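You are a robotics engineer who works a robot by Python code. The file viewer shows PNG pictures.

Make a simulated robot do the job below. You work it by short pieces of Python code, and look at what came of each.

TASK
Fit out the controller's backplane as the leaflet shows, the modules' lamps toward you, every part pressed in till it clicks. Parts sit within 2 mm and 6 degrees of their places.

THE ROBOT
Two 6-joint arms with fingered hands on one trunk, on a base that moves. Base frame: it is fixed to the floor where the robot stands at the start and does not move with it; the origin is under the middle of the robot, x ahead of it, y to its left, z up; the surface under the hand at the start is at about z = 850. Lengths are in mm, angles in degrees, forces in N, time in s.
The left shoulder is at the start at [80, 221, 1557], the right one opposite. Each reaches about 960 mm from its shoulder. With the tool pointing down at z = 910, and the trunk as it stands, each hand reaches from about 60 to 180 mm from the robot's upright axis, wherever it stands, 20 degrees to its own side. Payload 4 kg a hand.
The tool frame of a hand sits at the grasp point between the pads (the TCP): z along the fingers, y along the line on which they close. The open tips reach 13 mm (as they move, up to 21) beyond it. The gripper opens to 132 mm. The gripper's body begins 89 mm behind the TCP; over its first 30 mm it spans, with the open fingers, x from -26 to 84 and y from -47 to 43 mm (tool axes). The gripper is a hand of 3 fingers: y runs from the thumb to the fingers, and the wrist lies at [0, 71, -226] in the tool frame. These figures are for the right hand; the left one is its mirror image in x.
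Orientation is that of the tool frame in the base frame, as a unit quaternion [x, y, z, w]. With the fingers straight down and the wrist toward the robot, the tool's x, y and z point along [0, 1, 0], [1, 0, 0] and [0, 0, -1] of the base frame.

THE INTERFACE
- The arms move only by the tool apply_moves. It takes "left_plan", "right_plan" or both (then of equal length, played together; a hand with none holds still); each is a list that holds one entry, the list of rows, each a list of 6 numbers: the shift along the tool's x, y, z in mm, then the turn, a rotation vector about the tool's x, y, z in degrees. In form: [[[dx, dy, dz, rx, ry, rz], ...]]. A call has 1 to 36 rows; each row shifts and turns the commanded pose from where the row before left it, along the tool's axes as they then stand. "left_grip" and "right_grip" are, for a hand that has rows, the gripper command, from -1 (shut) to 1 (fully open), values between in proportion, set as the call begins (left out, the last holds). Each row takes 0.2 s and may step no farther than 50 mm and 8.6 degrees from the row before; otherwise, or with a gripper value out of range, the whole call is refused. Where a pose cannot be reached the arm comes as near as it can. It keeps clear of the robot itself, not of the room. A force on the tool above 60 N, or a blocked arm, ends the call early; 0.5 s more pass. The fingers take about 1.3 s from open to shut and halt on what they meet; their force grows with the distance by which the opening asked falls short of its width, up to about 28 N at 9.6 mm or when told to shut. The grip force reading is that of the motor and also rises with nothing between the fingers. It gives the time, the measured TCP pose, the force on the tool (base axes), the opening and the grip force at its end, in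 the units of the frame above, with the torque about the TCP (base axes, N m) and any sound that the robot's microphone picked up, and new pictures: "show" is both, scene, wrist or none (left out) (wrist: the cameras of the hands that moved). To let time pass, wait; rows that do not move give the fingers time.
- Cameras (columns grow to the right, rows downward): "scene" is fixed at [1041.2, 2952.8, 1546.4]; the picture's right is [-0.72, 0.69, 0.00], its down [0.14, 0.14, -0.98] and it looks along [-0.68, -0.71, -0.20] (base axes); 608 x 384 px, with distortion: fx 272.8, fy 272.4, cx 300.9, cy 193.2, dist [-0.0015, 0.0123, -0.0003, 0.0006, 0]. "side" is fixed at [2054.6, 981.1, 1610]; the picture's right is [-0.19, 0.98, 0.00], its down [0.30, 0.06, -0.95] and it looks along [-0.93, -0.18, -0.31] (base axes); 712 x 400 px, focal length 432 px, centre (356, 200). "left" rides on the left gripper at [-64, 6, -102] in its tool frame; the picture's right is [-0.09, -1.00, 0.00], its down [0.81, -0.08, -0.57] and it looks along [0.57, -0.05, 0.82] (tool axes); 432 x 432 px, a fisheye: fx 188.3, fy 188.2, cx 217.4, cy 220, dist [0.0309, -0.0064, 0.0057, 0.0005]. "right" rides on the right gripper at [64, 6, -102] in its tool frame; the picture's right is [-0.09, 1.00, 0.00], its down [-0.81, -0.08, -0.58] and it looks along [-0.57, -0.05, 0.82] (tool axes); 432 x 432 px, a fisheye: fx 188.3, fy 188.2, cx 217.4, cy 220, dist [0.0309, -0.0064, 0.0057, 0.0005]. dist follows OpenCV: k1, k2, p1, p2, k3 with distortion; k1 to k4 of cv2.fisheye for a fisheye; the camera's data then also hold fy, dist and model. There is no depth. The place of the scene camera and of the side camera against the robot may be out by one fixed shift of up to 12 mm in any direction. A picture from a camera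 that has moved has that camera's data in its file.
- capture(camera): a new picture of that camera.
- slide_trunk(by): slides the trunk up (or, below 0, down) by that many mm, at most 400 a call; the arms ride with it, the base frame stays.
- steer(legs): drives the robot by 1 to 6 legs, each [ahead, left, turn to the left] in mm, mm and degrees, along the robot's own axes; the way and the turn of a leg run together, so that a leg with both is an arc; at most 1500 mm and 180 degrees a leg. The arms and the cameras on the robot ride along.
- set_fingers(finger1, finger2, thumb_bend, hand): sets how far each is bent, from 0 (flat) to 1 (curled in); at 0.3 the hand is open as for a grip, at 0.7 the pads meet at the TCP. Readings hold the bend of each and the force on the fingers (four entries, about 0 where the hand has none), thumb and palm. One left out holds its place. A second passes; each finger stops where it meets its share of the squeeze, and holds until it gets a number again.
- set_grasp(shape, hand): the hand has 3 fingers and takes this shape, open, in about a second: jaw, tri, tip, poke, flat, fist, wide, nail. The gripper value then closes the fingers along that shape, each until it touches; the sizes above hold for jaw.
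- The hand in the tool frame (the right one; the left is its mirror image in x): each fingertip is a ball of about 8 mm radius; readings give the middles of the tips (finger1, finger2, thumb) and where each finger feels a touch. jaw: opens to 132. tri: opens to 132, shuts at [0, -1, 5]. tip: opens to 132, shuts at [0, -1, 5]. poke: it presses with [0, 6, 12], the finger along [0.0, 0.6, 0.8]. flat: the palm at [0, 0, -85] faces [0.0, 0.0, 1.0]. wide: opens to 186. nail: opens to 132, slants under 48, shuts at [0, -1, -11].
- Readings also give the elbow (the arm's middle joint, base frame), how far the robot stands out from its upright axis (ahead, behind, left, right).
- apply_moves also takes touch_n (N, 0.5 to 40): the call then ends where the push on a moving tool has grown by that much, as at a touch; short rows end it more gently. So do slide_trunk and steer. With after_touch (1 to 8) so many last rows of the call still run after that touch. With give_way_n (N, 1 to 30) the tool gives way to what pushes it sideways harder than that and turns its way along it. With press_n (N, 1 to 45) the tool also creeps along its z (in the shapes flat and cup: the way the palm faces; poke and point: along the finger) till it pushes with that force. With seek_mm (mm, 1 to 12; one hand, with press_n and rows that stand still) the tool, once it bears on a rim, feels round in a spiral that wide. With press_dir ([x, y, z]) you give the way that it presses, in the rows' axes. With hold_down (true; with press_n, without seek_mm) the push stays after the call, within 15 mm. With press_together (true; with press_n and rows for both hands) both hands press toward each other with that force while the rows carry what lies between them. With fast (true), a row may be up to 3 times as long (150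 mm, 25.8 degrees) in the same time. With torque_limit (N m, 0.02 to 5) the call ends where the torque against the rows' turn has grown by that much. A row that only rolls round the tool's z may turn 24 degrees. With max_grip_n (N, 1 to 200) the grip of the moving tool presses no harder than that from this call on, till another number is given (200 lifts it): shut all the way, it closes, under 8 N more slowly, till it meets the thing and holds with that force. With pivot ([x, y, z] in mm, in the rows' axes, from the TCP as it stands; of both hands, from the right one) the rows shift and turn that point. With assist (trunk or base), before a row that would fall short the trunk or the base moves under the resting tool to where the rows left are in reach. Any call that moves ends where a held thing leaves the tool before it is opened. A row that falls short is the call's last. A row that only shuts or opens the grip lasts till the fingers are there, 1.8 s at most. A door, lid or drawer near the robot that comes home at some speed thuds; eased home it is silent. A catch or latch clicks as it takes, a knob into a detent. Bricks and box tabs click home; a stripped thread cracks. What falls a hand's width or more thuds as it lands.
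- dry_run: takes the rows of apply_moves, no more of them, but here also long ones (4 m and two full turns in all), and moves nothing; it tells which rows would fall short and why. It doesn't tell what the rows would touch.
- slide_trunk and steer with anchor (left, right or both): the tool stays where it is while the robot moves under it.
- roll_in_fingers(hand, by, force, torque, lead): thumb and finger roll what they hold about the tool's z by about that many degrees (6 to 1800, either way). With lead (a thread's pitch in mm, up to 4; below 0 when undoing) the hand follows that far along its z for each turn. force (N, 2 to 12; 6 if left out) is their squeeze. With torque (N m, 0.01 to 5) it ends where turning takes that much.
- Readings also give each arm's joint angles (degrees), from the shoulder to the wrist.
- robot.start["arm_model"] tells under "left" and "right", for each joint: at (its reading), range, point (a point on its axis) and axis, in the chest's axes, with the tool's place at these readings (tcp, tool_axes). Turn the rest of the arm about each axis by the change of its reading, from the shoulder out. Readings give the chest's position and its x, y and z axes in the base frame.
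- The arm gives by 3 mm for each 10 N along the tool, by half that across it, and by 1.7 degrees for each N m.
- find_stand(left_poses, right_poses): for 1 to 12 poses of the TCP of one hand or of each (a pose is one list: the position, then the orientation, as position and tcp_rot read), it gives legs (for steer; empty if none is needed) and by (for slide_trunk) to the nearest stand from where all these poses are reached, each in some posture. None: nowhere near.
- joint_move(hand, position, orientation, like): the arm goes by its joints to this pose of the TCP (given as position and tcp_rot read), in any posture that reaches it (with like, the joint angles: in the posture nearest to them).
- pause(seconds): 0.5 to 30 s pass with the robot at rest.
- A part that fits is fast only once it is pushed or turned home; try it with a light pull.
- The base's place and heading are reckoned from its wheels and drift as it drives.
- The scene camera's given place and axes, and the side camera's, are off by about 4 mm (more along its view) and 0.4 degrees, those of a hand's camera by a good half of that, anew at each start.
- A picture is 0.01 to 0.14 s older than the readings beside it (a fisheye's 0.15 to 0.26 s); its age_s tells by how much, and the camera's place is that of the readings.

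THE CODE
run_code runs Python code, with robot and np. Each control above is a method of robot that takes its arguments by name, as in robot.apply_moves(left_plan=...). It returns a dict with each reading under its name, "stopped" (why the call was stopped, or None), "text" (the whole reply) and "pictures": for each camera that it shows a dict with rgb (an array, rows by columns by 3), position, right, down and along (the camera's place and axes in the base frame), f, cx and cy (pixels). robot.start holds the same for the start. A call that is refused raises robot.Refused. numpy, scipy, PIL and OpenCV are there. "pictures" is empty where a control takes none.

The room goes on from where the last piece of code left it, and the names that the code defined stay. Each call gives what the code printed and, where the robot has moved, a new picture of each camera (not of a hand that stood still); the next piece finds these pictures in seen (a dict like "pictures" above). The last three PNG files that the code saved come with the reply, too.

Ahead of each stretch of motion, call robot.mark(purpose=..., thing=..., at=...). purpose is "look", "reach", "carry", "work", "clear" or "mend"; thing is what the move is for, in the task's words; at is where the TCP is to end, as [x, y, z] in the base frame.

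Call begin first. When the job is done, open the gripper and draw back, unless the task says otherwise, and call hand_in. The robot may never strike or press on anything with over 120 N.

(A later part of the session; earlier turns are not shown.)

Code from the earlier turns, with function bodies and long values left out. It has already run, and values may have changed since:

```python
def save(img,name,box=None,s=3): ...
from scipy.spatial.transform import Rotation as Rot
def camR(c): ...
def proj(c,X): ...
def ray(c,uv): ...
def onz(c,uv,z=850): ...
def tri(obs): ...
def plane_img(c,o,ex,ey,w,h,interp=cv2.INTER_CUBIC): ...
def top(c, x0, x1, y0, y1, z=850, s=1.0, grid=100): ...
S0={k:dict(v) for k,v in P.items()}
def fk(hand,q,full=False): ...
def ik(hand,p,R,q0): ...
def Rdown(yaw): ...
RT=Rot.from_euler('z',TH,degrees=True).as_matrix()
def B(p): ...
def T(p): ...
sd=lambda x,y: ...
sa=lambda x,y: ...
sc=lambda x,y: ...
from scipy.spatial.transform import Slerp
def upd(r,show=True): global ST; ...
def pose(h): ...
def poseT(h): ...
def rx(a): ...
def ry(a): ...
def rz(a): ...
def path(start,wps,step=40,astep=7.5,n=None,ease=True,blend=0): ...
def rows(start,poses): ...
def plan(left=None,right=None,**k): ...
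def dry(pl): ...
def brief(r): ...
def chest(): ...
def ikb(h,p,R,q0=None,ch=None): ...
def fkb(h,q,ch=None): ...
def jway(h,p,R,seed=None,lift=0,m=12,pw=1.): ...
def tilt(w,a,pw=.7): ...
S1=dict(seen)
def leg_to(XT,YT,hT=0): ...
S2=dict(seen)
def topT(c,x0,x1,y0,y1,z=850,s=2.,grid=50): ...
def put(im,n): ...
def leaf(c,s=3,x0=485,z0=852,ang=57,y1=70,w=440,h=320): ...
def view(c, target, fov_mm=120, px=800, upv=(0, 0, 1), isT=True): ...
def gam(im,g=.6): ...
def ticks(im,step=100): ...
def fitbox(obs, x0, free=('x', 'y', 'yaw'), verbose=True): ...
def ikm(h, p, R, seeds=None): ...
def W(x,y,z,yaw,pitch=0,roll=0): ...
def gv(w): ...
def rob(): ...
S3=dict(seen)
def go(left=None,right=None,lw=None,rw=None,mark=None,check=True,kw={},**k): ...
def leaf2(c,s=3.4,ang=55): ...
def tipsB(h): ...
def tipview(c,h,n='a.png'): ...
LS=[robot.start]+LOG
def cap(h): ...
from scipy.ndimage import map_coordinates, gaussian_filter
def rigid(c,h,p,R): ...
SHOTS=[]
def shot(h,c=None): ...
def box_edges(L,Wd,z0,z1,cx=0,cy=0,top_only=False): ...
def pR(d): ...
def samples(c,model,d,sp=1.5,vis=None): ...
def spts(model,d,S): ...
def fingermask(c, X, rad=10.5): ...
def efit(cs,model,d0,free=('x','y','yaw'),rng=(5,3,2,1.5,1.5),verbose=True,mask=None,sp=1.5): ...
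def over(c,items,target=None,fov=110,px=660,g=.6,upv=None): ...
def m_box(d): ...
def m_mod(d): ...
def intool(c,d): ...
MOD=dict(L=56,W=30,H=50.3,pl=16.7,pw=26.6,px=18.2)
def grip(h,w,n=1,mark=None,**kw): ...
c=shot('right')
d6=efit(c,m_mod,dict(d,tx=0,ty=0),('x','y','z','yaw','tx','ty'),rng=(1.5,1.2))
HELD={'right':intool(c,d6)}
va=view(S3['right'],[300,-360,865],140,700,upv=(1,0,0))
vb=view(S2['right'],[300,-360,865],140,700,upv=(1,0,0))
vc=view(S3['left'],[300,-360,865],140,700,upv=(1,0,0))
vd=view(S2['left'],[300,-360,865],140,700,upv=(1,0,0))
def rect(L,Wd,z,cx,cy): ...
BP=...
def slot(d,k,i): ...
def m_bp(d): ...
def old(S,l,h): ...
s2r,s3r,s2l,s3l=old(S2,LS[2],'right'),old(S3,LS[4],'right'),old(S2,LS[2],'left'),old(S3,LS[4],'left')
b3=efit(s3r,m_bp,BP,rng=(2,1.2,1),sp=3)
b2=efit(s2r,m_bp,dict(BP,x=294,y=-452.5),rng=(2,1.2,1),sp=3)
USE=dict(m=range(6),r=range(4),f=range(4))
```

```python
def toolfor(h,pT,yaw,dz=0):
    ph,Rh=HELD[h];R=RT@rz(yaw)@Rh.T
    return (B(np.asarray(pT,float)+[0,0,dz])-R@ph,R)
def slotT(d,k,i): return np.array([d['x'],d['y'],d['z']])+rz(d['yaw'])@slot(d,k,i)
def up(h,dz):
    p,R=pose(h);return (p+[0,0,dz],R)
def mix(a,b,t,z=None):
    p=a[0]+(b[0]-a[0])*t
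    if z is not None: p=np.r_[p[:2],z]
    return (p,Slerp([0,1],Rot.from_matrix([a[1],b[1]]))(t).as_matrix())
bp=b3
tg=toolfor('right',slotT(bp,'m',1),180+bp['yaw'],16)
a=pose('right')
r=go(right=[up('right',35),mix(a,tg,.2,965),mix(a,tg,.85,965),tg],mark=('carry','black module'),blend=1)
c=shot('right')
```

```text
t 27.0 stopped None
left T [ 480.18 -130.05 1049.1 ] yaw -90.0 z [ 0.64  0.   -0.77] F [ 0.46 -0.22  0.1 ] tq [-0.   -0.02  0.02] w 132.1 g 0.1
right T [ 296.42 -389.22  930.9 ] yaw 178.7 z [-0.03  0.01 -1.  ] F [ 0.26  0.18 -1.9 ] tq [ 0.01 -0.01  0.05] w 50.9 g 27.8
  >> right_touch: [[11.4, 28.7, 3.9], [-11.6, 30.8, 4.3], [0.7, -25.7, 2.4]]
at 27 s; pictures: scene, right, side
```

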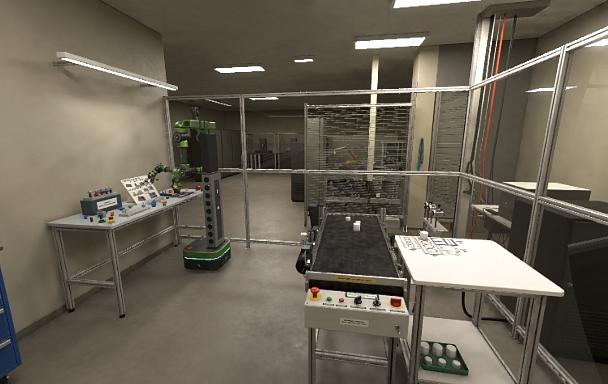

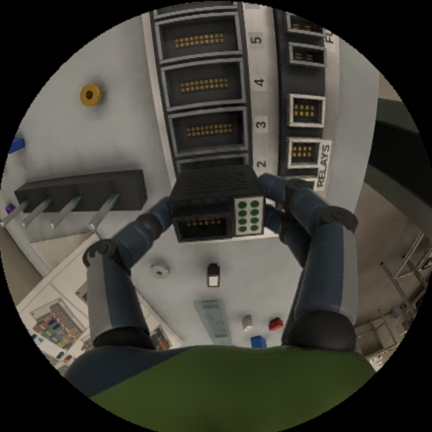

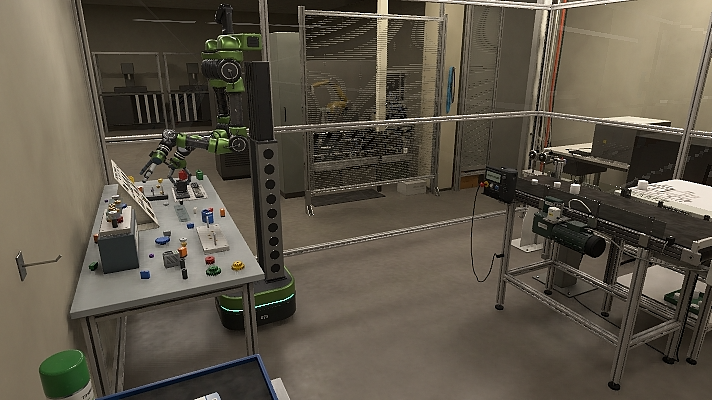

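```python
def heldD(c,h,base):
    p,R=c['tool'];ph,Rh=HELD[h];q=T(p+R@ph);e=Rot.from_matrix(RT.T@R@Rh).as_euler('ZYX',degrees=True)
    return dict(base,x=q[0],y=q[1],z=q[2],yaw=e[0],ty=e[1],tx=e[2])
def boxmask(ds,grow=1.):
    def m(c,X):
        bad=np.zeros(len(X),bool)
        for d in ds:
            p,R=pR(d);o=R.T@(T(c['position'])-p);v=(T(X)-p)@R-o
            lo=np.array([-d['L']/2-grow,-d['W']/2-grow,-grow]);hi=np.array([d['L']/2+grow,d['W']/2+grow,d['H']+grow])
            t1=(lo-o)/(v+1e-12);t2=(hi-o)/(v+1e-12);tn=np.minimum(t1,t2).max(1);tf=np.maximum(t1,t2).min(1)
            bad|=(tn<tf)&(tn<.995)&(tf>0)
        return bad
    return m
def short(d,keys=('x','y','z','yaw','tx','ty')): return {k:round(float(d[k]),2) for k in keys if k in d}
SIX=('x','y','z','yaw','tx','ty')
hd=efit(c,m_mod,heldD(c,'right',MOD),SIX,rng=(2,1.5,1.2),verbose=False);print(short(hd),intool(c,hd)[0],HELD['right'][0])
USE=dict(m=range(1,5),r=[],f=[])
b4=efit(c,m_bp,bp,rng=(3,2,1.2,1),mask=boxmask([hd]),verbose=False);print(short(b4))
b5=efit(c,m_bp,b4,('x','y','z','yaw','iL','iW','oL','oW'),rng=(1.5,1.2,1),mask=boxmask([hd]))
b6=efit(c,m_bp,dict(b5,tx=0,ty=0),SIX+('iL','iW','oL','oW'),rng=(1.5,1.2,1),mask=boxmask([hd]))
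print(slotT(b5,'m',1))
put(over(c,[(m_bp,b5),(m_mod,hd)],target=[290,-420,880],fov=170,px=1100,upv=(0,1,0)),'a.png')
```

```text
{'x': 296.73, 'y': -389.29, 'z': 891.38, 'yaw': 179.57, 'tx': 0.7, 'ty': 0.16} [ 0.38 -1.29 39.5 ] [-0.12 -1.03 39.68]
{'x': 297.57, 'y': -450.12, 'z': 874.0, 'yaw': -1.16}
{'x': 297.55, 'y': -450.02, 'z': 874.91, 'yaw': -1.17, 'p': 40.0, 'iL': 56.95, 'iW': 30.83, 'oL': 63.1, 'oW': 37.22, 'rx': -87.0, 'ry': 68.0, 'rp': 40.0, 'rz': 0.0, 'riL': 29.0, 'riW': 23.0, 'roL': 35.0, 'roW': 29.0, 'fy': -84.0, 'fp': 28.0, 'fz': 0.0, 'fiL': 29.0, 'fiW': 12.5, 'foL': 35.0, 'foW': 18.5, 'H': 0.0} n 827 med 0.1
{'x': 297.6, 'y': -449.99, 'z': 874.84, 'yaw': -1.19, 'p': 40.0, 'iL': 56.95, 'iW': 30.82, 'oL': 63.11, 'oW': 37.2, 'rx': -87.0, 'ry': 68.0, 'rp': 40.0, 'rz': 0.0, 'riL': 29.0, 'riW': 23.0, 'roL': 35.0, 'roW': 29.0, 'fy': -84.0, 'fp': 28.0, 'fz': 0.0, 'fiL': 29.0, 'fiW': 12.5, 'foL': 35.0, 'foW': 18.5, 'H': 0.0, 'tx': -0.19, 'ty': 0.38} n 826 med 0.09
[ 298.77 -390.03  874.91]
at 27 s; pictures: a.png
```

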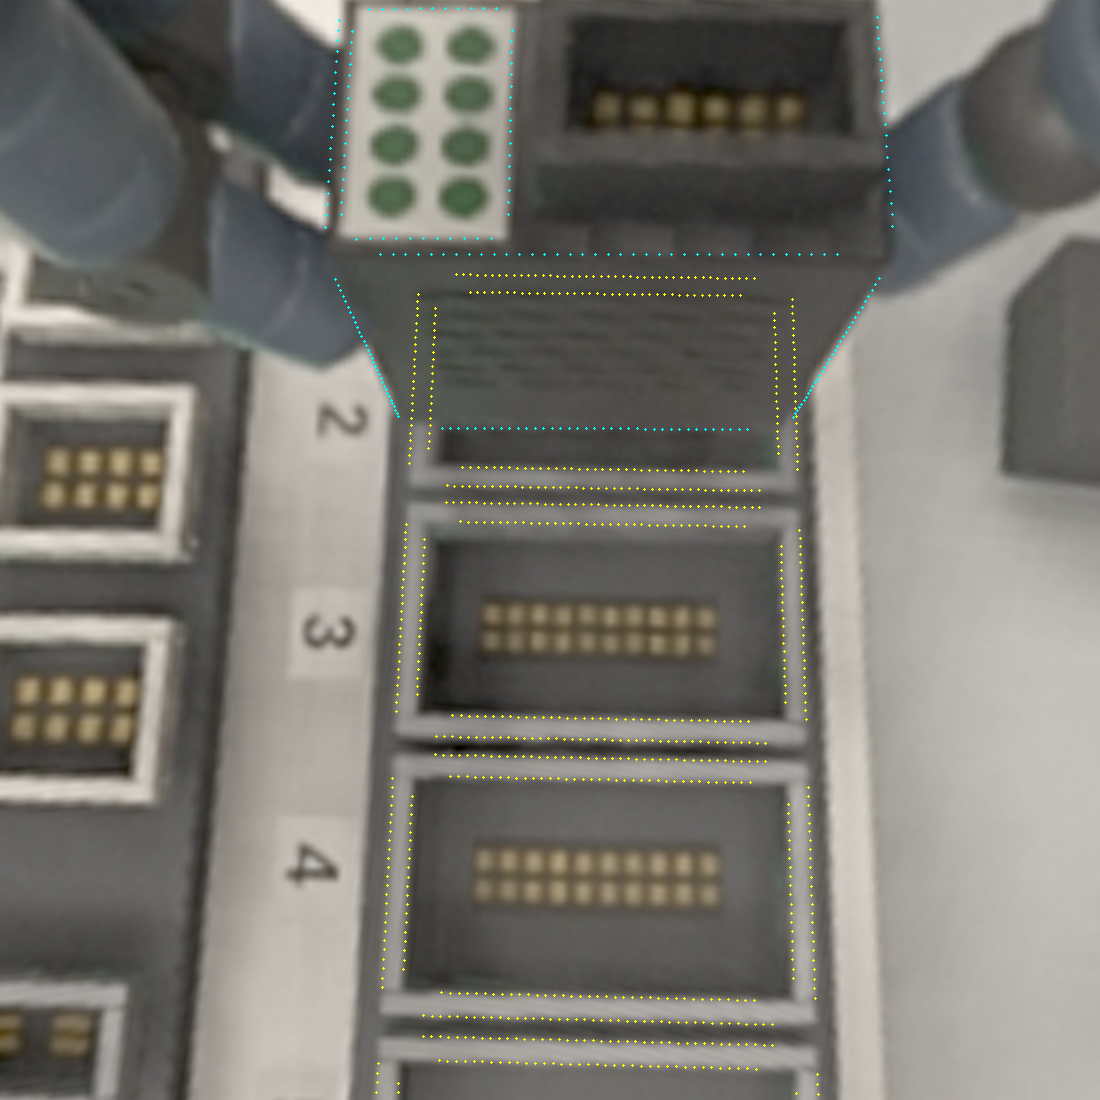

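```python
bp=dict(b5,iL=57,iW=30.9,oL=63.1,oW=37.1)
USE=dict(m=range(1,5),r=[2,3],f=[0,1])
t=efit(c,m_bp,dict(bp,ry=bp['ry']-2.8,fy=bp['fy']-2.8),('rx','ry','rz','riL','riW','roL','roW','fy','fz','fiL','fiW','foL','foW'),rng=(2,1.5,1.2,1),mask=boxmask([hd]))
bp=t
put(over(c,[(m_bp,bp)],target=[210,-470,874],fov=170,px=900,upv=(0,1,0)),'b.png')
HELD['right']=intool(c,hd)
tg=toolfor('right',slotT(bp,'m',1),180+bp['yaw'],3)
r=go(right=[tg],mark=('carry','black module'),step=8)
c=shot('right')
USE=dict(m=range(1,5),r=[2,3],f=[0,1])
hd=efit(c,m_mod,heldD(c,'right',MOD),SIX,rng=(2,1.5,1.2),verbose=False);print(short(hd),intool(c,hd)[0])
bp=efit(c,m_bp,bp,('x','y','z','yaw'),rng=(2,1.2,1),mask=boxmask([hd]),verbose=False);print(short(bp),slotT(bp,'m',1))
put(over(c,[(m_bp,bp),(m_mod,hd)],target=[297,-410,880],fov=110,px=900,upv=(0,1,0)),'a.png')
```

```text
{'x': 297.55, 'y': -450.02, 'z': 874.91, 'yaw': -1.17, 'p': 40.0, 'iL': 57.0, 'iW': 30.9, 'oL': 63.1, 'oW': 37.1, 'rx': -87.14, 'ry': 64.88, 'rp': 40.0, 'rz': -4.02, 'riL': 28.35, 'riW': 21.8, 'roL': 35.01, 'roW': 29.17, 'fy': -87.12, 'fp': 28.0, 'fz': -1.81, 'fiL': 28.31, 'fiW': 12.3, 'foL': 34.48, 'foW': 18.82, 'H': 0.0} n 1273 med 0.1
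t 27.9 stopped None
left T [ 480.18 -130.05 1049.1 ] yaw -90.0 z [ 0.64  0.   -0.77] F [ 0.86 -0.02  0.  ] tq [0.   0.   0.02] w 132.1 g 0.0
right T [ 298.08 -391.34  916.4 ] yaw 178.1 z [-0.03  0.02 -1.  ] F [-0.28 -0.04 -2.  ] tq [ 0.01  0.02 -0.02] w 50.9 g 27.6
  >> right_touch: [[10.5, 28.1, 4.8], [-12.0, 29.5, 5.3], [0.3, -25.3, 2.9]]
{'x': 298.32, 'y': -390.6, 'z': 876.84, 'yaw': 178.74, 'tx': -0.34, 'ty': 0.03} [-0.03 -1.41 39.54]
{'x': 297.74, 'y': -450.21, 'z': 871.51, 'yaw': -1.26} [ 299.06 -390.22  871.51]
at 28 s; pictures: scene, right, side, b.png, a.png
```

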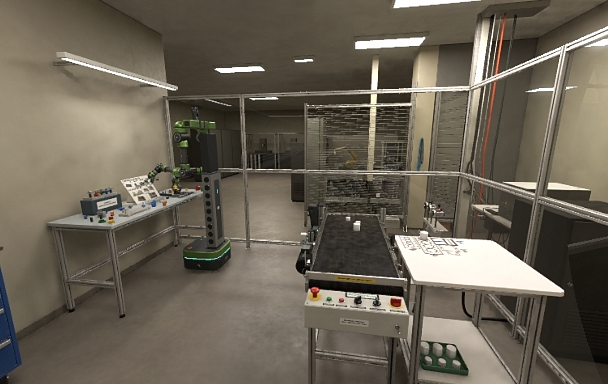

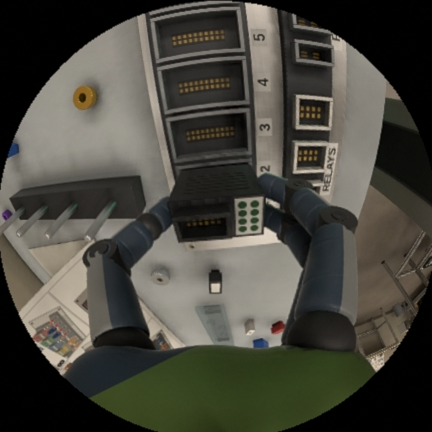

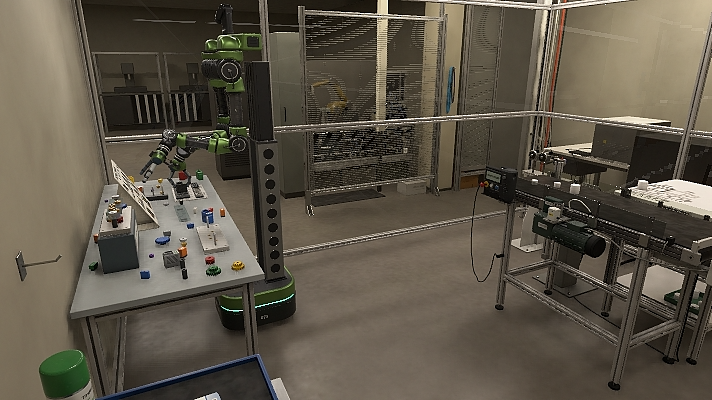

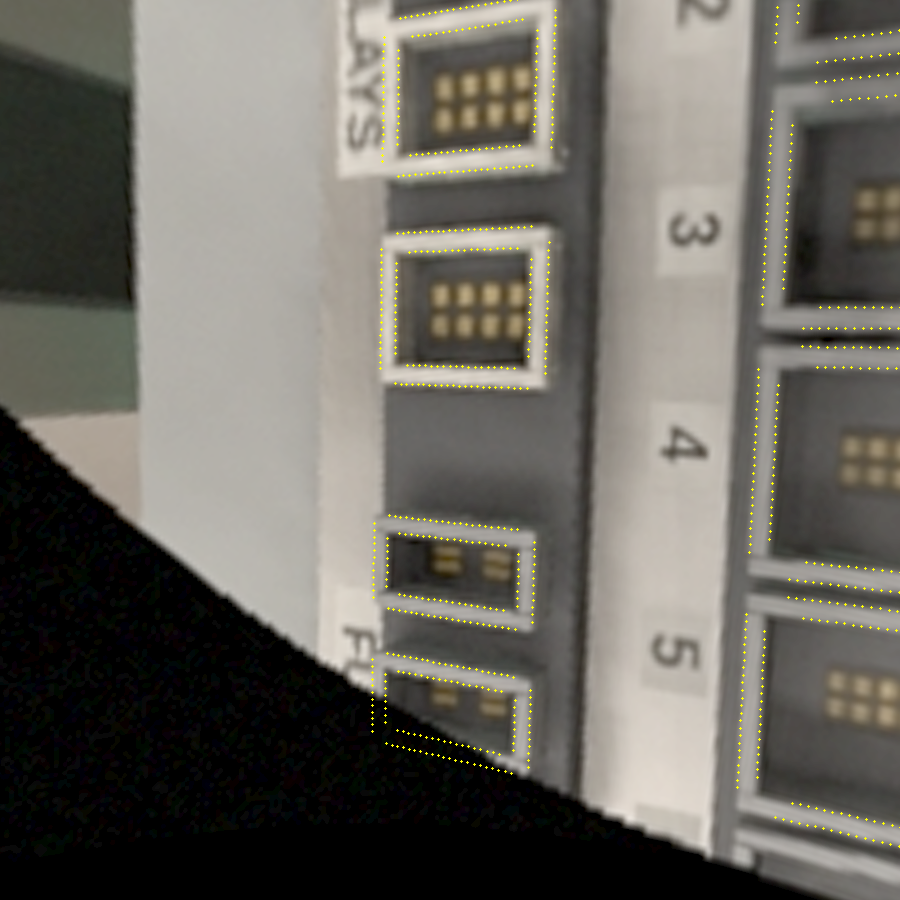

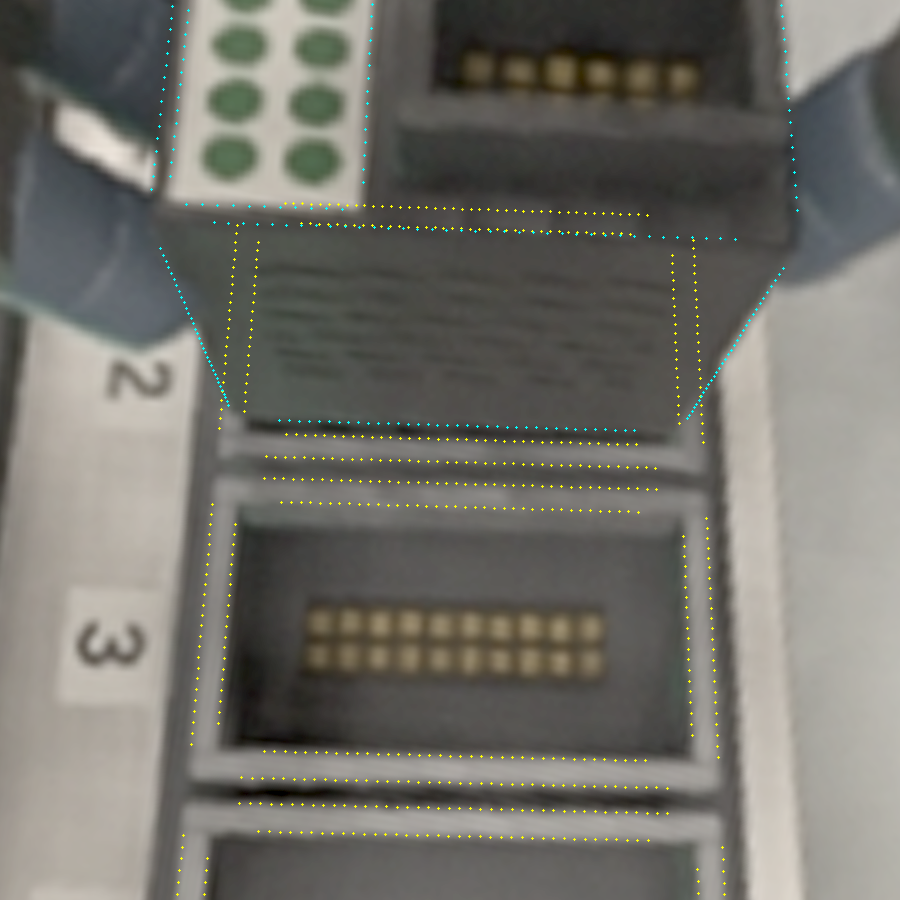

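```python
def rel(h,dsT):
    R=pose(h)[1];return [[float(v) for v in np.r_[R.T@B(d),0,0,0]] for d in dsT]
def run(h,rw,mark=None,at=None,**kw):
    if mark: robot.mark(purpose=mark[0],thing=mark[1],at=[float(v) for v in (at if at is not None else pose(h)[0]+pose(h)[1]@np.sum(np.array(rw)[:,:3],0))])
    r=upd(robot.apply_moves(**{h+'_plan':[rw]},**kw),False);brief(r)
    known=('clock','left_','right_','trunk','robot x','stands','chest','left joints','right joints')
    for l in r['text'].split('\n'):
        if not l.startswith(known): print('  >>',l)
    return r
e=slotT(bp,'m',1)-[hd['x'],hd['y'],hd['z']];print(e)
r=run('right',rel('right',[[e[0],e[1],-1.5]]+[[0,0,-2]]*9),mark=('carry','black module'),touch_n=5)
c=shot('right')
hd=efit(c,m_mod,heldD(c,'right',MOD),SIX,rng=(2,1.5,1.2),verbose=False);print(short(hd),intool(c,hd)[0])
bp=efit(c,m_bp,bp,('x','y','z','yaw'),rng=(2,1.2,1),mask=boxmask([hd]),verbose=False);print(short(bp),slotT(bp,'m',1))
put(over(c,[(m_bp,bp),(m_mod,hd)],target=[297,-410,880],fov=110,px=900,upv=(0,1,0)),'a.png')
```

```text
[ 0.74  0.38 -5.34]
t 29.4 stopped stopped in row 5 (right hand): the force on the tool changed by as much as was asked; the commanded pose now lies on the row's line, as far along as the tool got
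left T [ 479.74 -128.47 1049.3 ] yaw -90.0 z [ 0.64  0.   -0.77] F [0.26 0.18 0.  ] tq [-0.02  0.02 -0.02] w 132.1 g 0.1
right T [ 300.3  -389.37  911.5 ] yaw 178.1 z [-0.03  0.02 -1.  ] F [-1.64  0.48 -4.  ] tq [0.02 0.06 0.01] w 50.9 g 27.7
  >> stopped in row 5 (right hand): the force on the tool changed by as much as was asked; the commanded pose now lies on the row's line, as far along as the tool got
{'x': 300.17, 'y': -388.23, 'z': 872.16, 'yaw': 178.92, 'tx': -0.87, 'ty': -0.53} [-0.43 -1.02 39.34]
{'x': 297.54, 'y': -450.32, 'z': 869.81, 'yaw': -1.19} [ 298.79 -390.34  869.81]
at 29 s; pictures: scene, right, side, a.png
```

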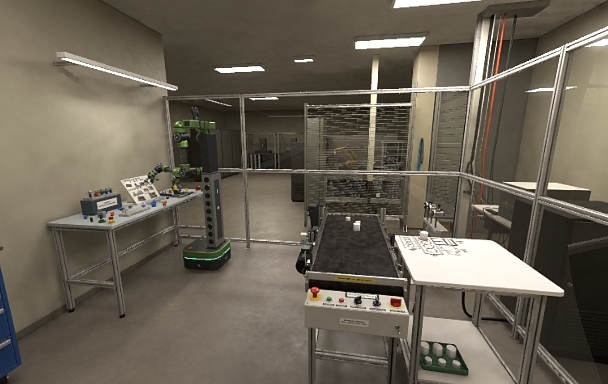

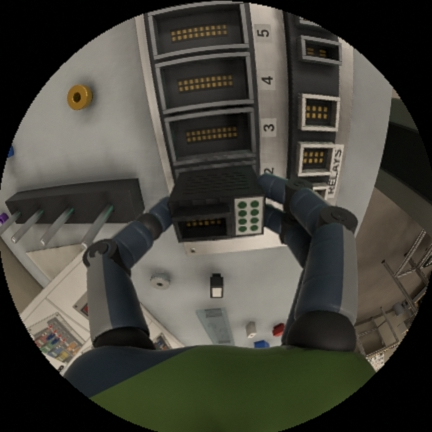

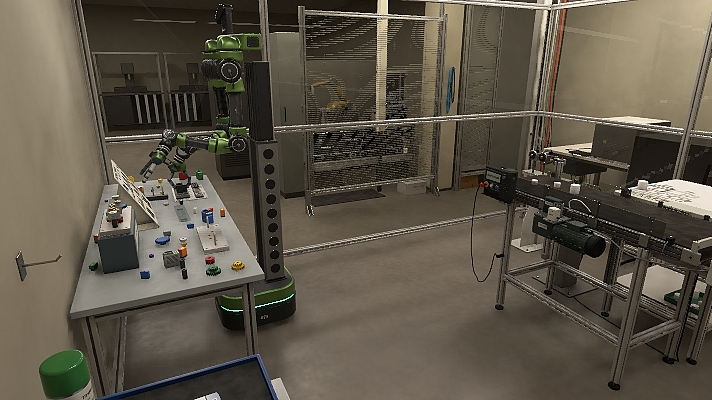

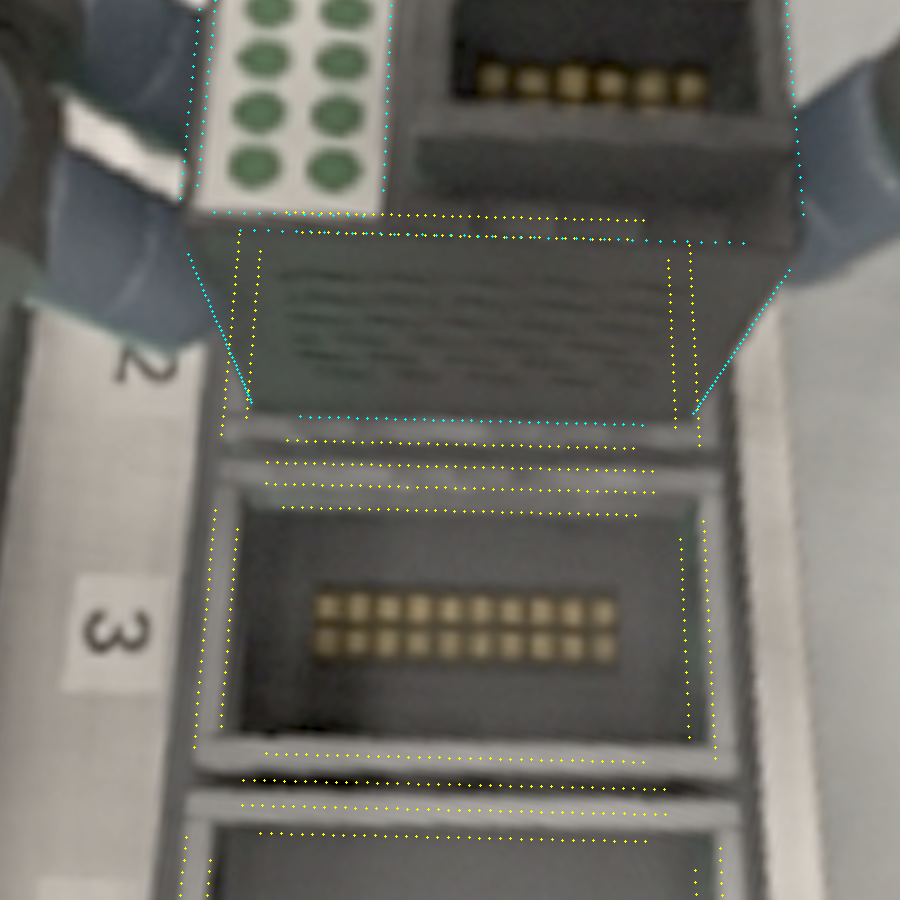

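```python
def rim_pts(d,sp=3):
    # points on the middle of the rims and beside them (inside / outside), local frame
    Pm=[];Pi=[];Po=[]
    for k,pre in (('m',''),('r','r'),('f','f')):
        for i in USE[k]:
            o=slot(d,k,i);L=(d[pre+'iL']+d[pre+'oL'])/2;Wd=(d[pre+'iW']+d[pre+'oW'])/2
            for a,b,_ in rect(L,Wd,o[2],o[0],o[1]):
                m=(a+b)/2-o;m/=np.linalg.norm(m)
                for t in np.linspace(.1,.9,int(np.linalg.norm(b-a)/sp)):
                    q=a+(b-a)*t;Pm.append(q);Pi.append(q-m*3);Po.append(q+m*3)
    return np.array([Pm,Pi,Po])
def bpfit(c,d,mask=None,rad=5,free=('x','y','z','yaw'),yaws=(0,),zs=(-3,-1.5,0,1.5,3),verbose=True):
    im=gaussian_filter(np.sqrt(c['rgb'].astype(float).mean(2)+4),.5);Q=rim_pts(d);best=(-1e9,)
    for dyaw in yaws:
        X0=B(np.array([d['x'],d['y'],d['z']])+Q@rz(d['yaw']+dyaw).T)
        ok=~fingermask(c,X0[0],12)
        if mask is not None: ok&=~mask(c,X0[0])
        u=proj(c,X0[0]);ok&=np.hypot(u[:,0]-216,u[:,1]-216)<200;X0=X0[:,ok]
        g=np.arange(-rad,rad+.1,1.);D=np.array([[a,b,z] for a in g for b in g for z in zs])
        for ch in np.array_split(D,max(1,len(D)//150)):
            u=proj(c,X0[None]+B(ch)[:,None,None]);v=map_coordinates(im,[u[...,1],u[...,0]],order=1)
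            sc=np.clip(v[:,0]-np.maximum(v[:,1],v[:,2]),-1,2).mean(1)+.5*np.clip(v[:,0]-v[:,1],-2,3).mean(1);j=sc.argmax()
            if sc[j]>best[0]: best=(sc[j],ch[j],dyaw)
    d=dict(d,x=d['x']+best[1][0],y=d['y']+best[1][1],z=d['z']+best[1][2],yaw=d['yaw']+best[2])
    d=efit(c,m_bp,d,free,rng=(1.2,1,1),mask=mask,verbose=False,sp=2.5)
    if verbose: print('bp',short(d),'coarse',best)
    return d
bp=bpfit(c,dict(bp,z=873),boxmask([hd]))
print(slotT(bp,'m',1)-[hd['x'],hd['y'],hd['z']])
put(over(c,[(m_bp,bp),(m_mod,hd)],target=[297,-410,880],fov=110,px=900,upv=(0,1,0)),'a.png')
for s in SHOTS[-3:]: print(T(s['position']),T(s['raw']['position']))
```

```text
bp {'x': 298.71, 'y': -448.95, 'z': 875.54, 'yaw': -1.16} coarse (np.float64(3.230865626639118), array([1., 1., 3.]), 0)
[-0.25 -0.73  3.38]
[ 292.   -453.16 1032.97] [ 292.17 -452.98 1032.7 ]
[ 293.47 -456.25 1017.85] [ 292.1  -457.42 1019.  ]
[ 295.69 -454.29 1012.95] [ 295.4  -455.02 1012.7 ]
at 29 s; pictures: a.png
```

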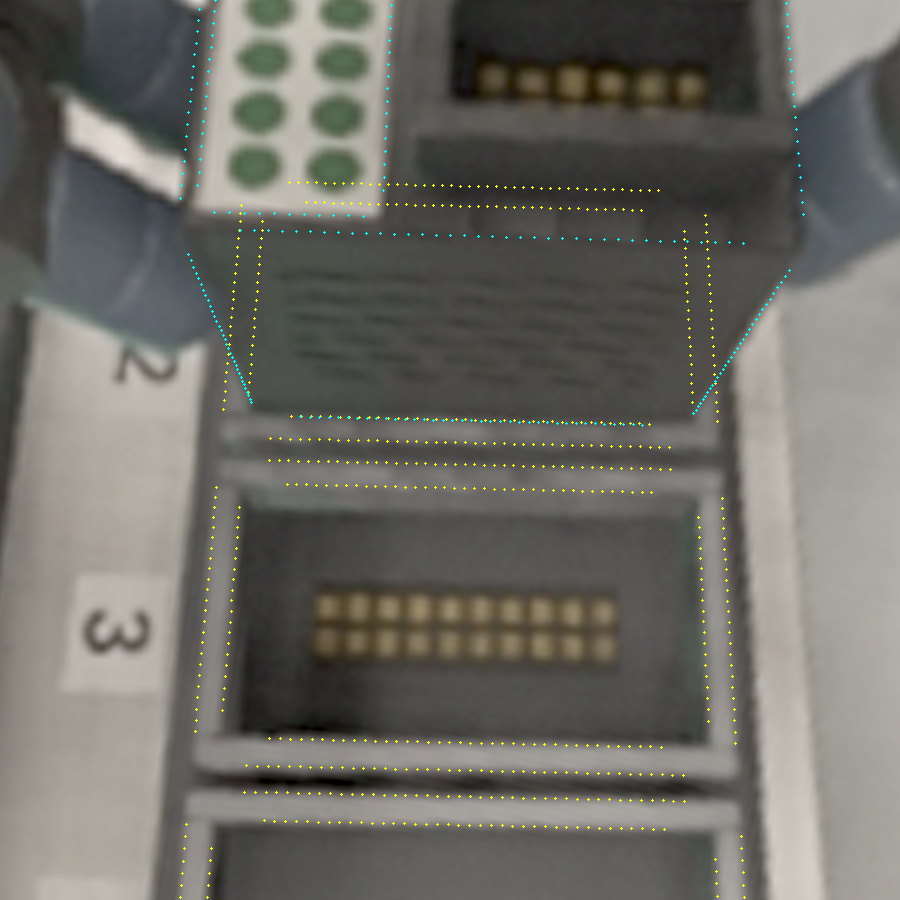

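```python
def down(h): return [float(v) for v in pose(h)[1].T@np.array([0,0,-1.])]
r=run('right',[[0]*6]*8,mark=('work','black module'),at=pose('right')[0]+[0,0,-10],press_n=20,press_dir=down('right'))
print(r['text'])
c=shot('right')
hd=efit(c,m_mod,heldD(c,'right',MOD),SIX,rng=(2,1.5,1.2),verbose=False);print(short(hd),intool(c,hd)[0])
bp=bpfit(c,bp,boxmask([hd]));print(slotT(bp,'m',1)-[hd['x'],hd['y'],hd['z']])
put(over(c,[(m_bp,bp),(m_mod,hd)],target=[297,-410,880],fov=130,px=900,upv=(0,1,0)),'a.png')
```

```text
t 31.4 stopped None
left T [ 478.34 -129.18 1050.5 ] yaw -90.1 z [ 0.64  0.   -0.77] F [-0.6  0.7  1. ] tq [-0.04 -0.02 -0.02] w 132.1 g 0.1
right T [ 300.95 -387.99  904.7 ] yaw 178.2 z [-0.03  0.02 -1.  ] F [-3.72 -2.46 13.7 ] tq [-0.01  0.1  -0.02] w 51.4 g 28.3
  >> heard: snap
clock: 31.4
left_position: [183.1, -460.4, 1050.5]
left_tcp_rot: [0.84, -0.422, 0.306, 0.152]
left_force: [0.2, 0.9, 1.0]
left_mean force: [-0.18, 0.05, 0.05]
left_wrist_torque: [-0.04, 0.02, -0.02]
left_grip_width: 132.1
left_gripper_force: 0.1
left_shape: tri
left_bend: [0.3, 0.3, 0.3]
left_finger forces: [0.0, 0.1, 0.1, 0.0, 0.1, 0.0]
left_fingertips: [[-11.9, 73.8, 5.3], [11.8, 74.3, 6.2], [-0.5, -75.5, 3.6]]
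left_joint angles: [-11.1, -7.8, 0.0, 111.2, -48.0, -77.6, -64.6]
left_elbow: [-112.0, -80.6, 1181.2]
right_position: [-130.4, -473.4, 904.7]
right_tcp_rot: [-0.301, 0.954, 0.015, 0.005]
right_force: [-4.2, 1.5, 13.7]
right_mean force: [-3.31, 1.95, 12.05]
right_wrist_torque: [0.07, 0.07, -0.02]
right_grip_width: 51.4
right_gripper_force: 28.3
right_shape: jaw
right_bend: [0.54, 0.53, 0.55]
right_finger forces: [16.1, 15.9, 0.0, 0.1, 28.4, 0.0]
right_fingertips: [[11.9, 34.6, 4.5], [-12.0, 35.2, 5.4], [0.0, -30.7, 3.2]]
right_touch: [[11.1, 29.6, 4.9], [-12.6, 30.4, 4.6], [0.4, -25.1, 3.3]]
right_joint angles: [-40.3, -13.2, 0.0, 100.7, -28.2, -59.9, -128.9]
right_elbow: [-504.2, -349.1, 1183.5]
right joints allow a turn about the tool's z of: [90.0, -30.0]
trunk travel left (down, up): [-810.0, 30.0]
robot x, y, heading: [-328.9, -164.9, -52.9]
stands out: [571.0, 290.0, 315.0, 322.0]
chest position: [-329.1, -162.5, 1557.1]
chest axes: [[0.6027, -0.7979, 0.0], [0.7979, 0.6027, 0.0], [0.0, 0.0, 1.0]]
heard: snap
{'x': 299.28, 'y': -387.93, 'z': 863.2, 'yaw': 178.64, 'tx': 1.95, 'ty': -2.11} [ 0.76  0.61 41.52]
bp {'x': 298.78, 'y': -448.21, 'z': 875.28, 'yaw': -1.09} coarse (np.float64(3.249885825978107), array([0., 0., 0.]), 0)
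[ 0.63 -0.29 12.08]
at 31 s; pictures: scene, right, side, a.png
```

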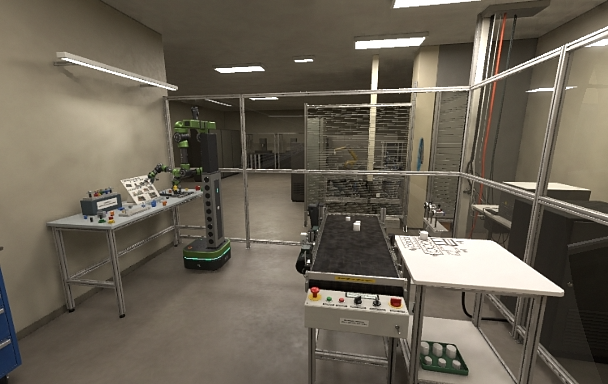

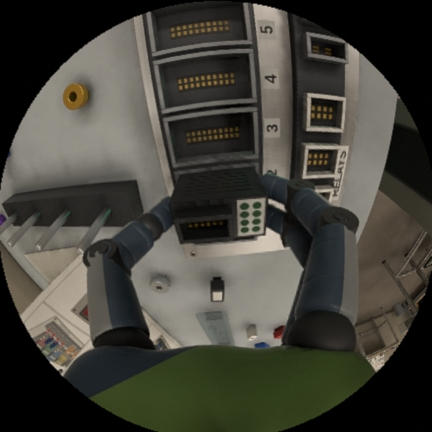

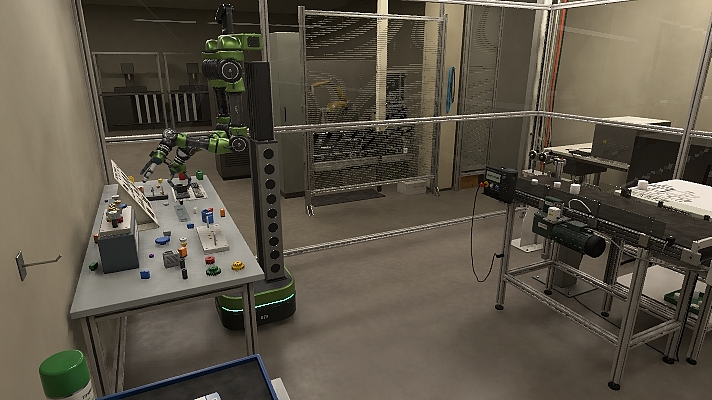

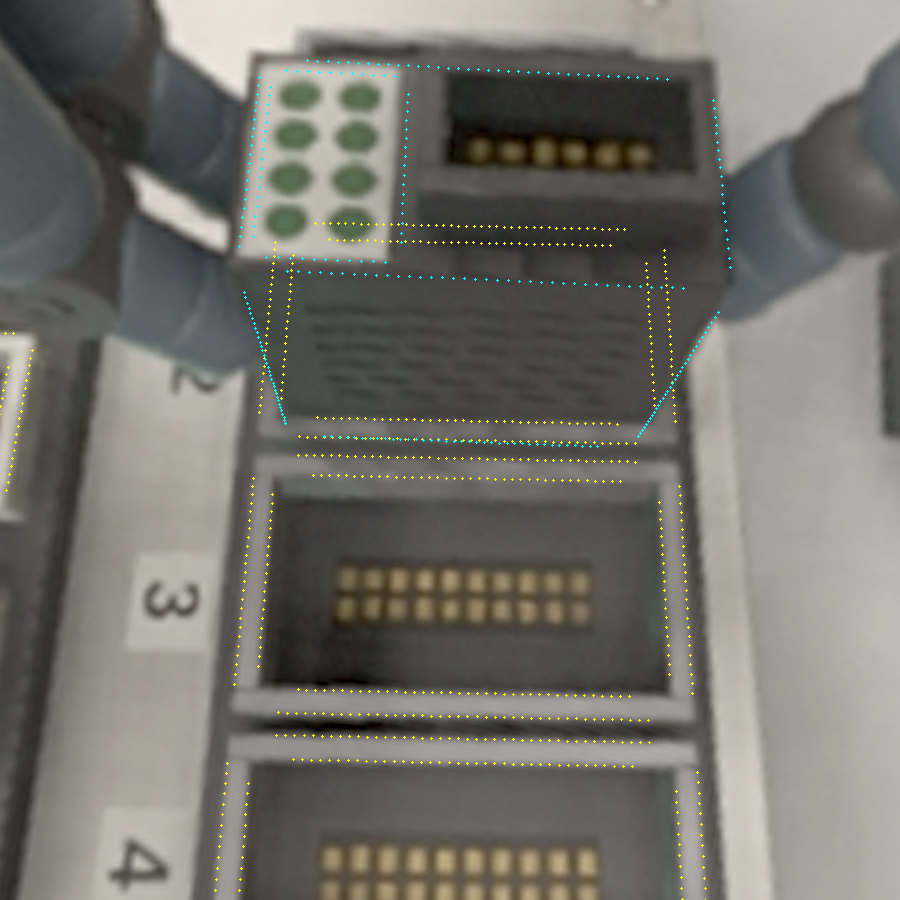

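```python
def m_modtop(d):
    Ed=box_edges(d['L'],d['W'],15,d['H']);Ed=[e for e in Ed if len(e[2])==2]
    return Ed+box_edges(d['pl'],d['pw'],0,d['H'],cx=d['px'],top_only=True)
h0=heldD(c,'right',MOD);print(short(h0))
hd=efit(c,m_modtop,dict(h0,x=h0['x']-1.5),SIX,rng=(2,1.5,1.2,1),verbose=False);print(short(hd),intool(c,hd)[0])
print(slotT(bp,'m',1)-[hd['x'],hd['y'],hd['z']])
# depth of the pins of slot 3
for dz in (10,11,12):
    pass
put(np.hstack([over(c,[(m_modtop,hd)],fov=90,px=700,upv=(0,1,0)),topT(c,262,332,-465,-395,z=bp['z']-10,s=10,grid=10)]),'a.png');print(slotT(bp,'m',2))
```

```text
{'x': 301.25, 'y': -387.65, 'z': 865.18, 'yaw': 179.06, 'tx': 0.09, 'ty': 0.12}
{'x': 300.53, 'y': -387.51, 'z': 866.23, 'yaw': 178.4, 'tx': 0.23, 'ty': 0.5} [ 0.25 -0.54 38.47]
[-0.61 -0.71  9.05]
[ 299.16 -428.21  875.28]
at 31 s; pictures: a.png
```

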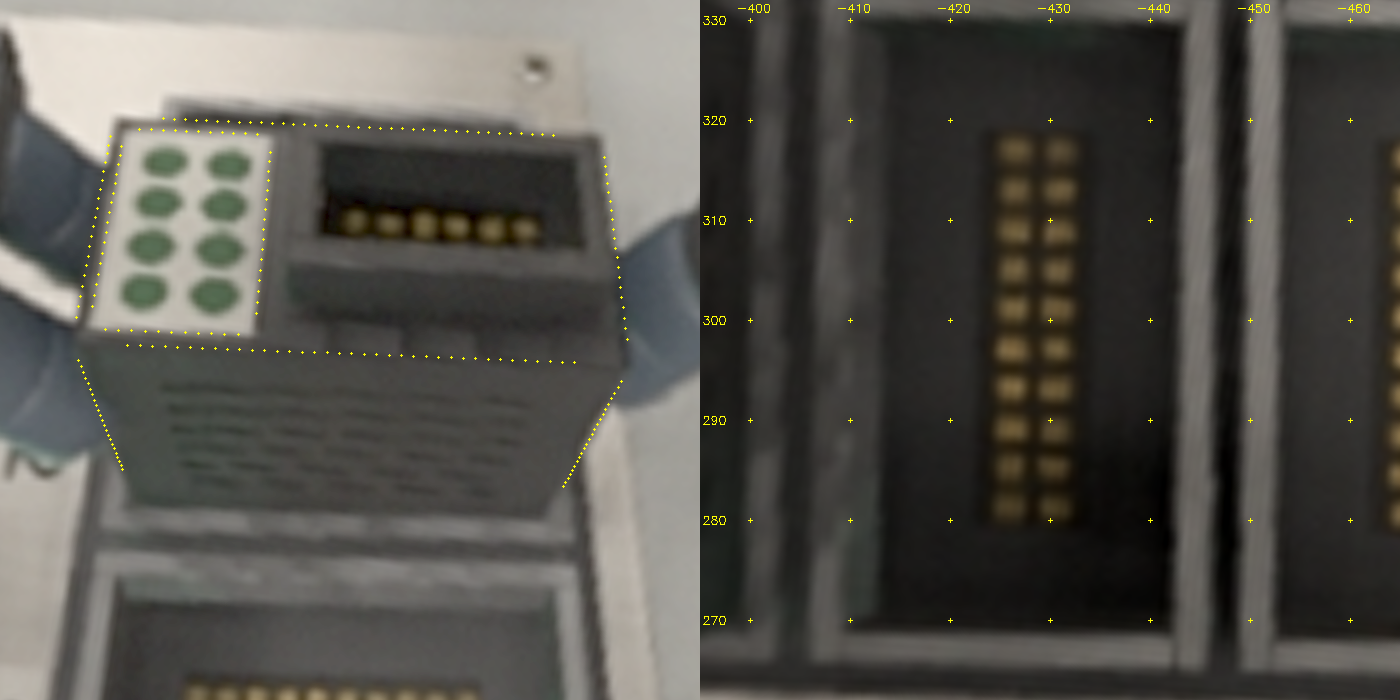

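```python
r=run('right',rel('right',[[0,0,2],[0,0,2],[0,0,1.5],[0,0,0],[0,0,0]]),mark=('work','black module'))
print(r.get('right_mean force'))
c=shot('right')
hd=efit(c,m_modtop,heldD(c,'right',MOD),SIX,rng=(2,1.5,1.2,1),verbose=False);print(short(hd),intool(c,hd)[0])
bp=bpfit(c,bp,boxmask([hd]));print(slotT(bp,'m',1)-[hd['x'],hd['y'],hd['z']])
```

```text
t 32.4 stopped None
left T [ 480.14 -129.27 1050.1 ] yaw -90.1 z [ 0.64  0.   -0.77] F [-0.38 -0.34  0.2 ] tq [0.   0.   0.01] w 132.1 g 0.0
right T [ 300.81 -388.01  905.2 ] yaw 178.2 z [-0.03  0.02 -1.  ] F [-2.4 -0.7  3.6] tq [-0.03  0.04  0.02] w 51.4 g 28.4
[-1.91, 1.17, 4.22]
{'x': 299.55, 'y': -388.44, 'z': 863.15, 'yaw': 178.37, 'tx': 2.7, 'ty': -1.55} [ 1.25  0.18 42.06]
bp {'x': 298.82, 'y': -448.37, 'z': 875.87, 'yaw': -1.08} coarse (np.float64(3.260771067573871), array([0., 0., 0.]), 0)
[ 0.4   0.06 12.72]
at 32 s; pictures: scene, side
```

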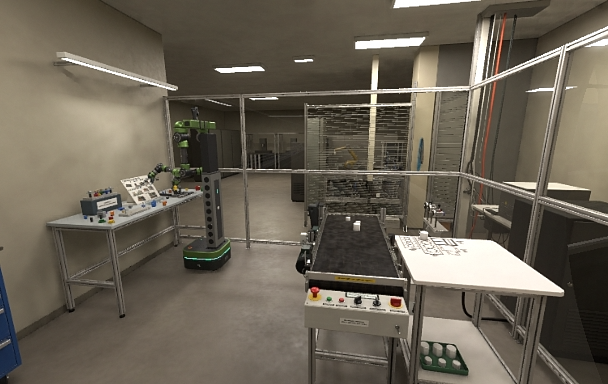

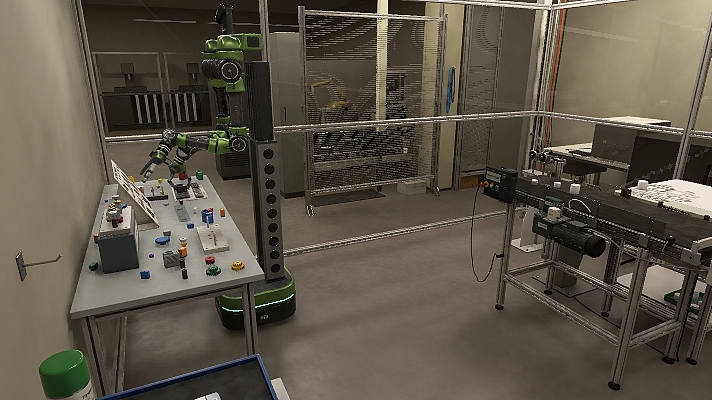

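```python
r=run('right',rel('right',[[0,0,3],[0,0,3],[0,0,0],[0,0,0]]),mark=('work','black module'))
print(r.get('right_mean force'))
c=shot('right')
hd=efit(c,m_modtop,heldD(c,'right',MOD),SIX,rng=(2,1.5,1.2,1),verbose=False);print(short(hd),intool(c,hd)[0])
bp=bpfit(c,bp,boxmask([hd]));print(slotT(bp,'m',1)-[hd['x'],hd['y'],hd['z']])
```

```text
t 33.3 stopped None
left T [ 480.76 -129.11 1049.8 ] yaw -89.9 z [ 0.64  0.   -0.77] F [-0.32  0.24 -0.3 ] tq [-0.01  0.02  0.03] w 132.1 g 0.0
right T [ 298.92 -390.22  906.5 ] yaw 178.4 z [-0.03  0.02 -1.  ] F [ -0.56  -0.08 -12.2 ] tq [-0.03 -0.03  0.03] w 51.2 g 28.0
[1.05, 0.61, -10.78]
{'x': 298.7, 'y': -389.57, 'z': 866.92, 'yaw': 178.74, 'tx': 0.23, 'ty': 0.53} [-0.03 -0.9  39.57]
bp {'x': 297.17, 'y': -450.52, 'z': 876.47, 'yaw': -0.92} coarse (np.float64(3.243233818159944), array([-2., -2.,  0.]), 0)
[-0.57 -0.95  9.54]
at 33 s; pictures: scene, side
```

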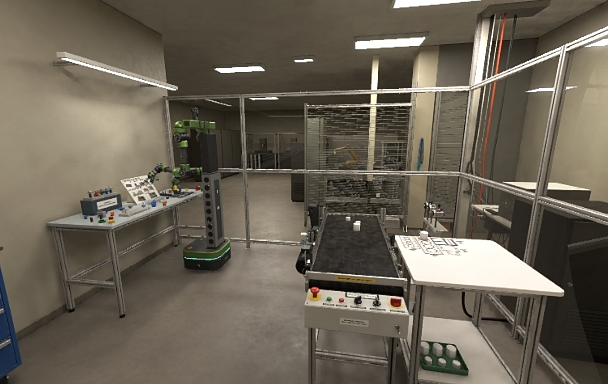

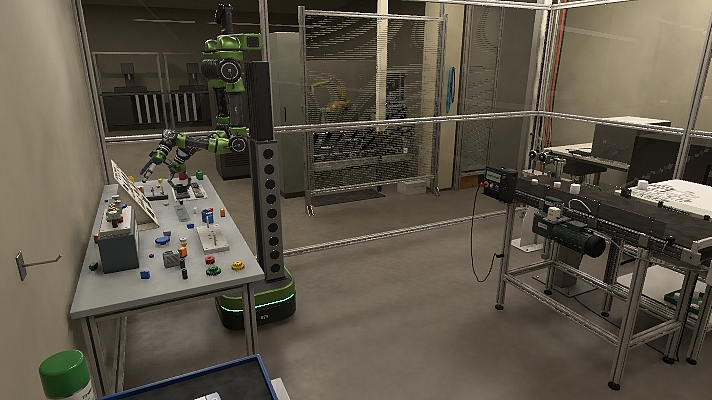

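```python
v1=view(S0['right'],[235,110,880],150,600);v2=view(S1['right'],[235,110,880],150,600);v3=view(c,[235,110,880],200,600)
put(np.hstack([ticks(gam(v['rgb'])) for v in (v1,v2,v3)]),'a.png')
put(topT(c,100,520,-330,260,s=2),'b.png')
save(S1['side']['rgb'],'c.png',(75,200,260,300),7)
```

```text
at 33 s; pictures: a.png, b.png, c.png
```

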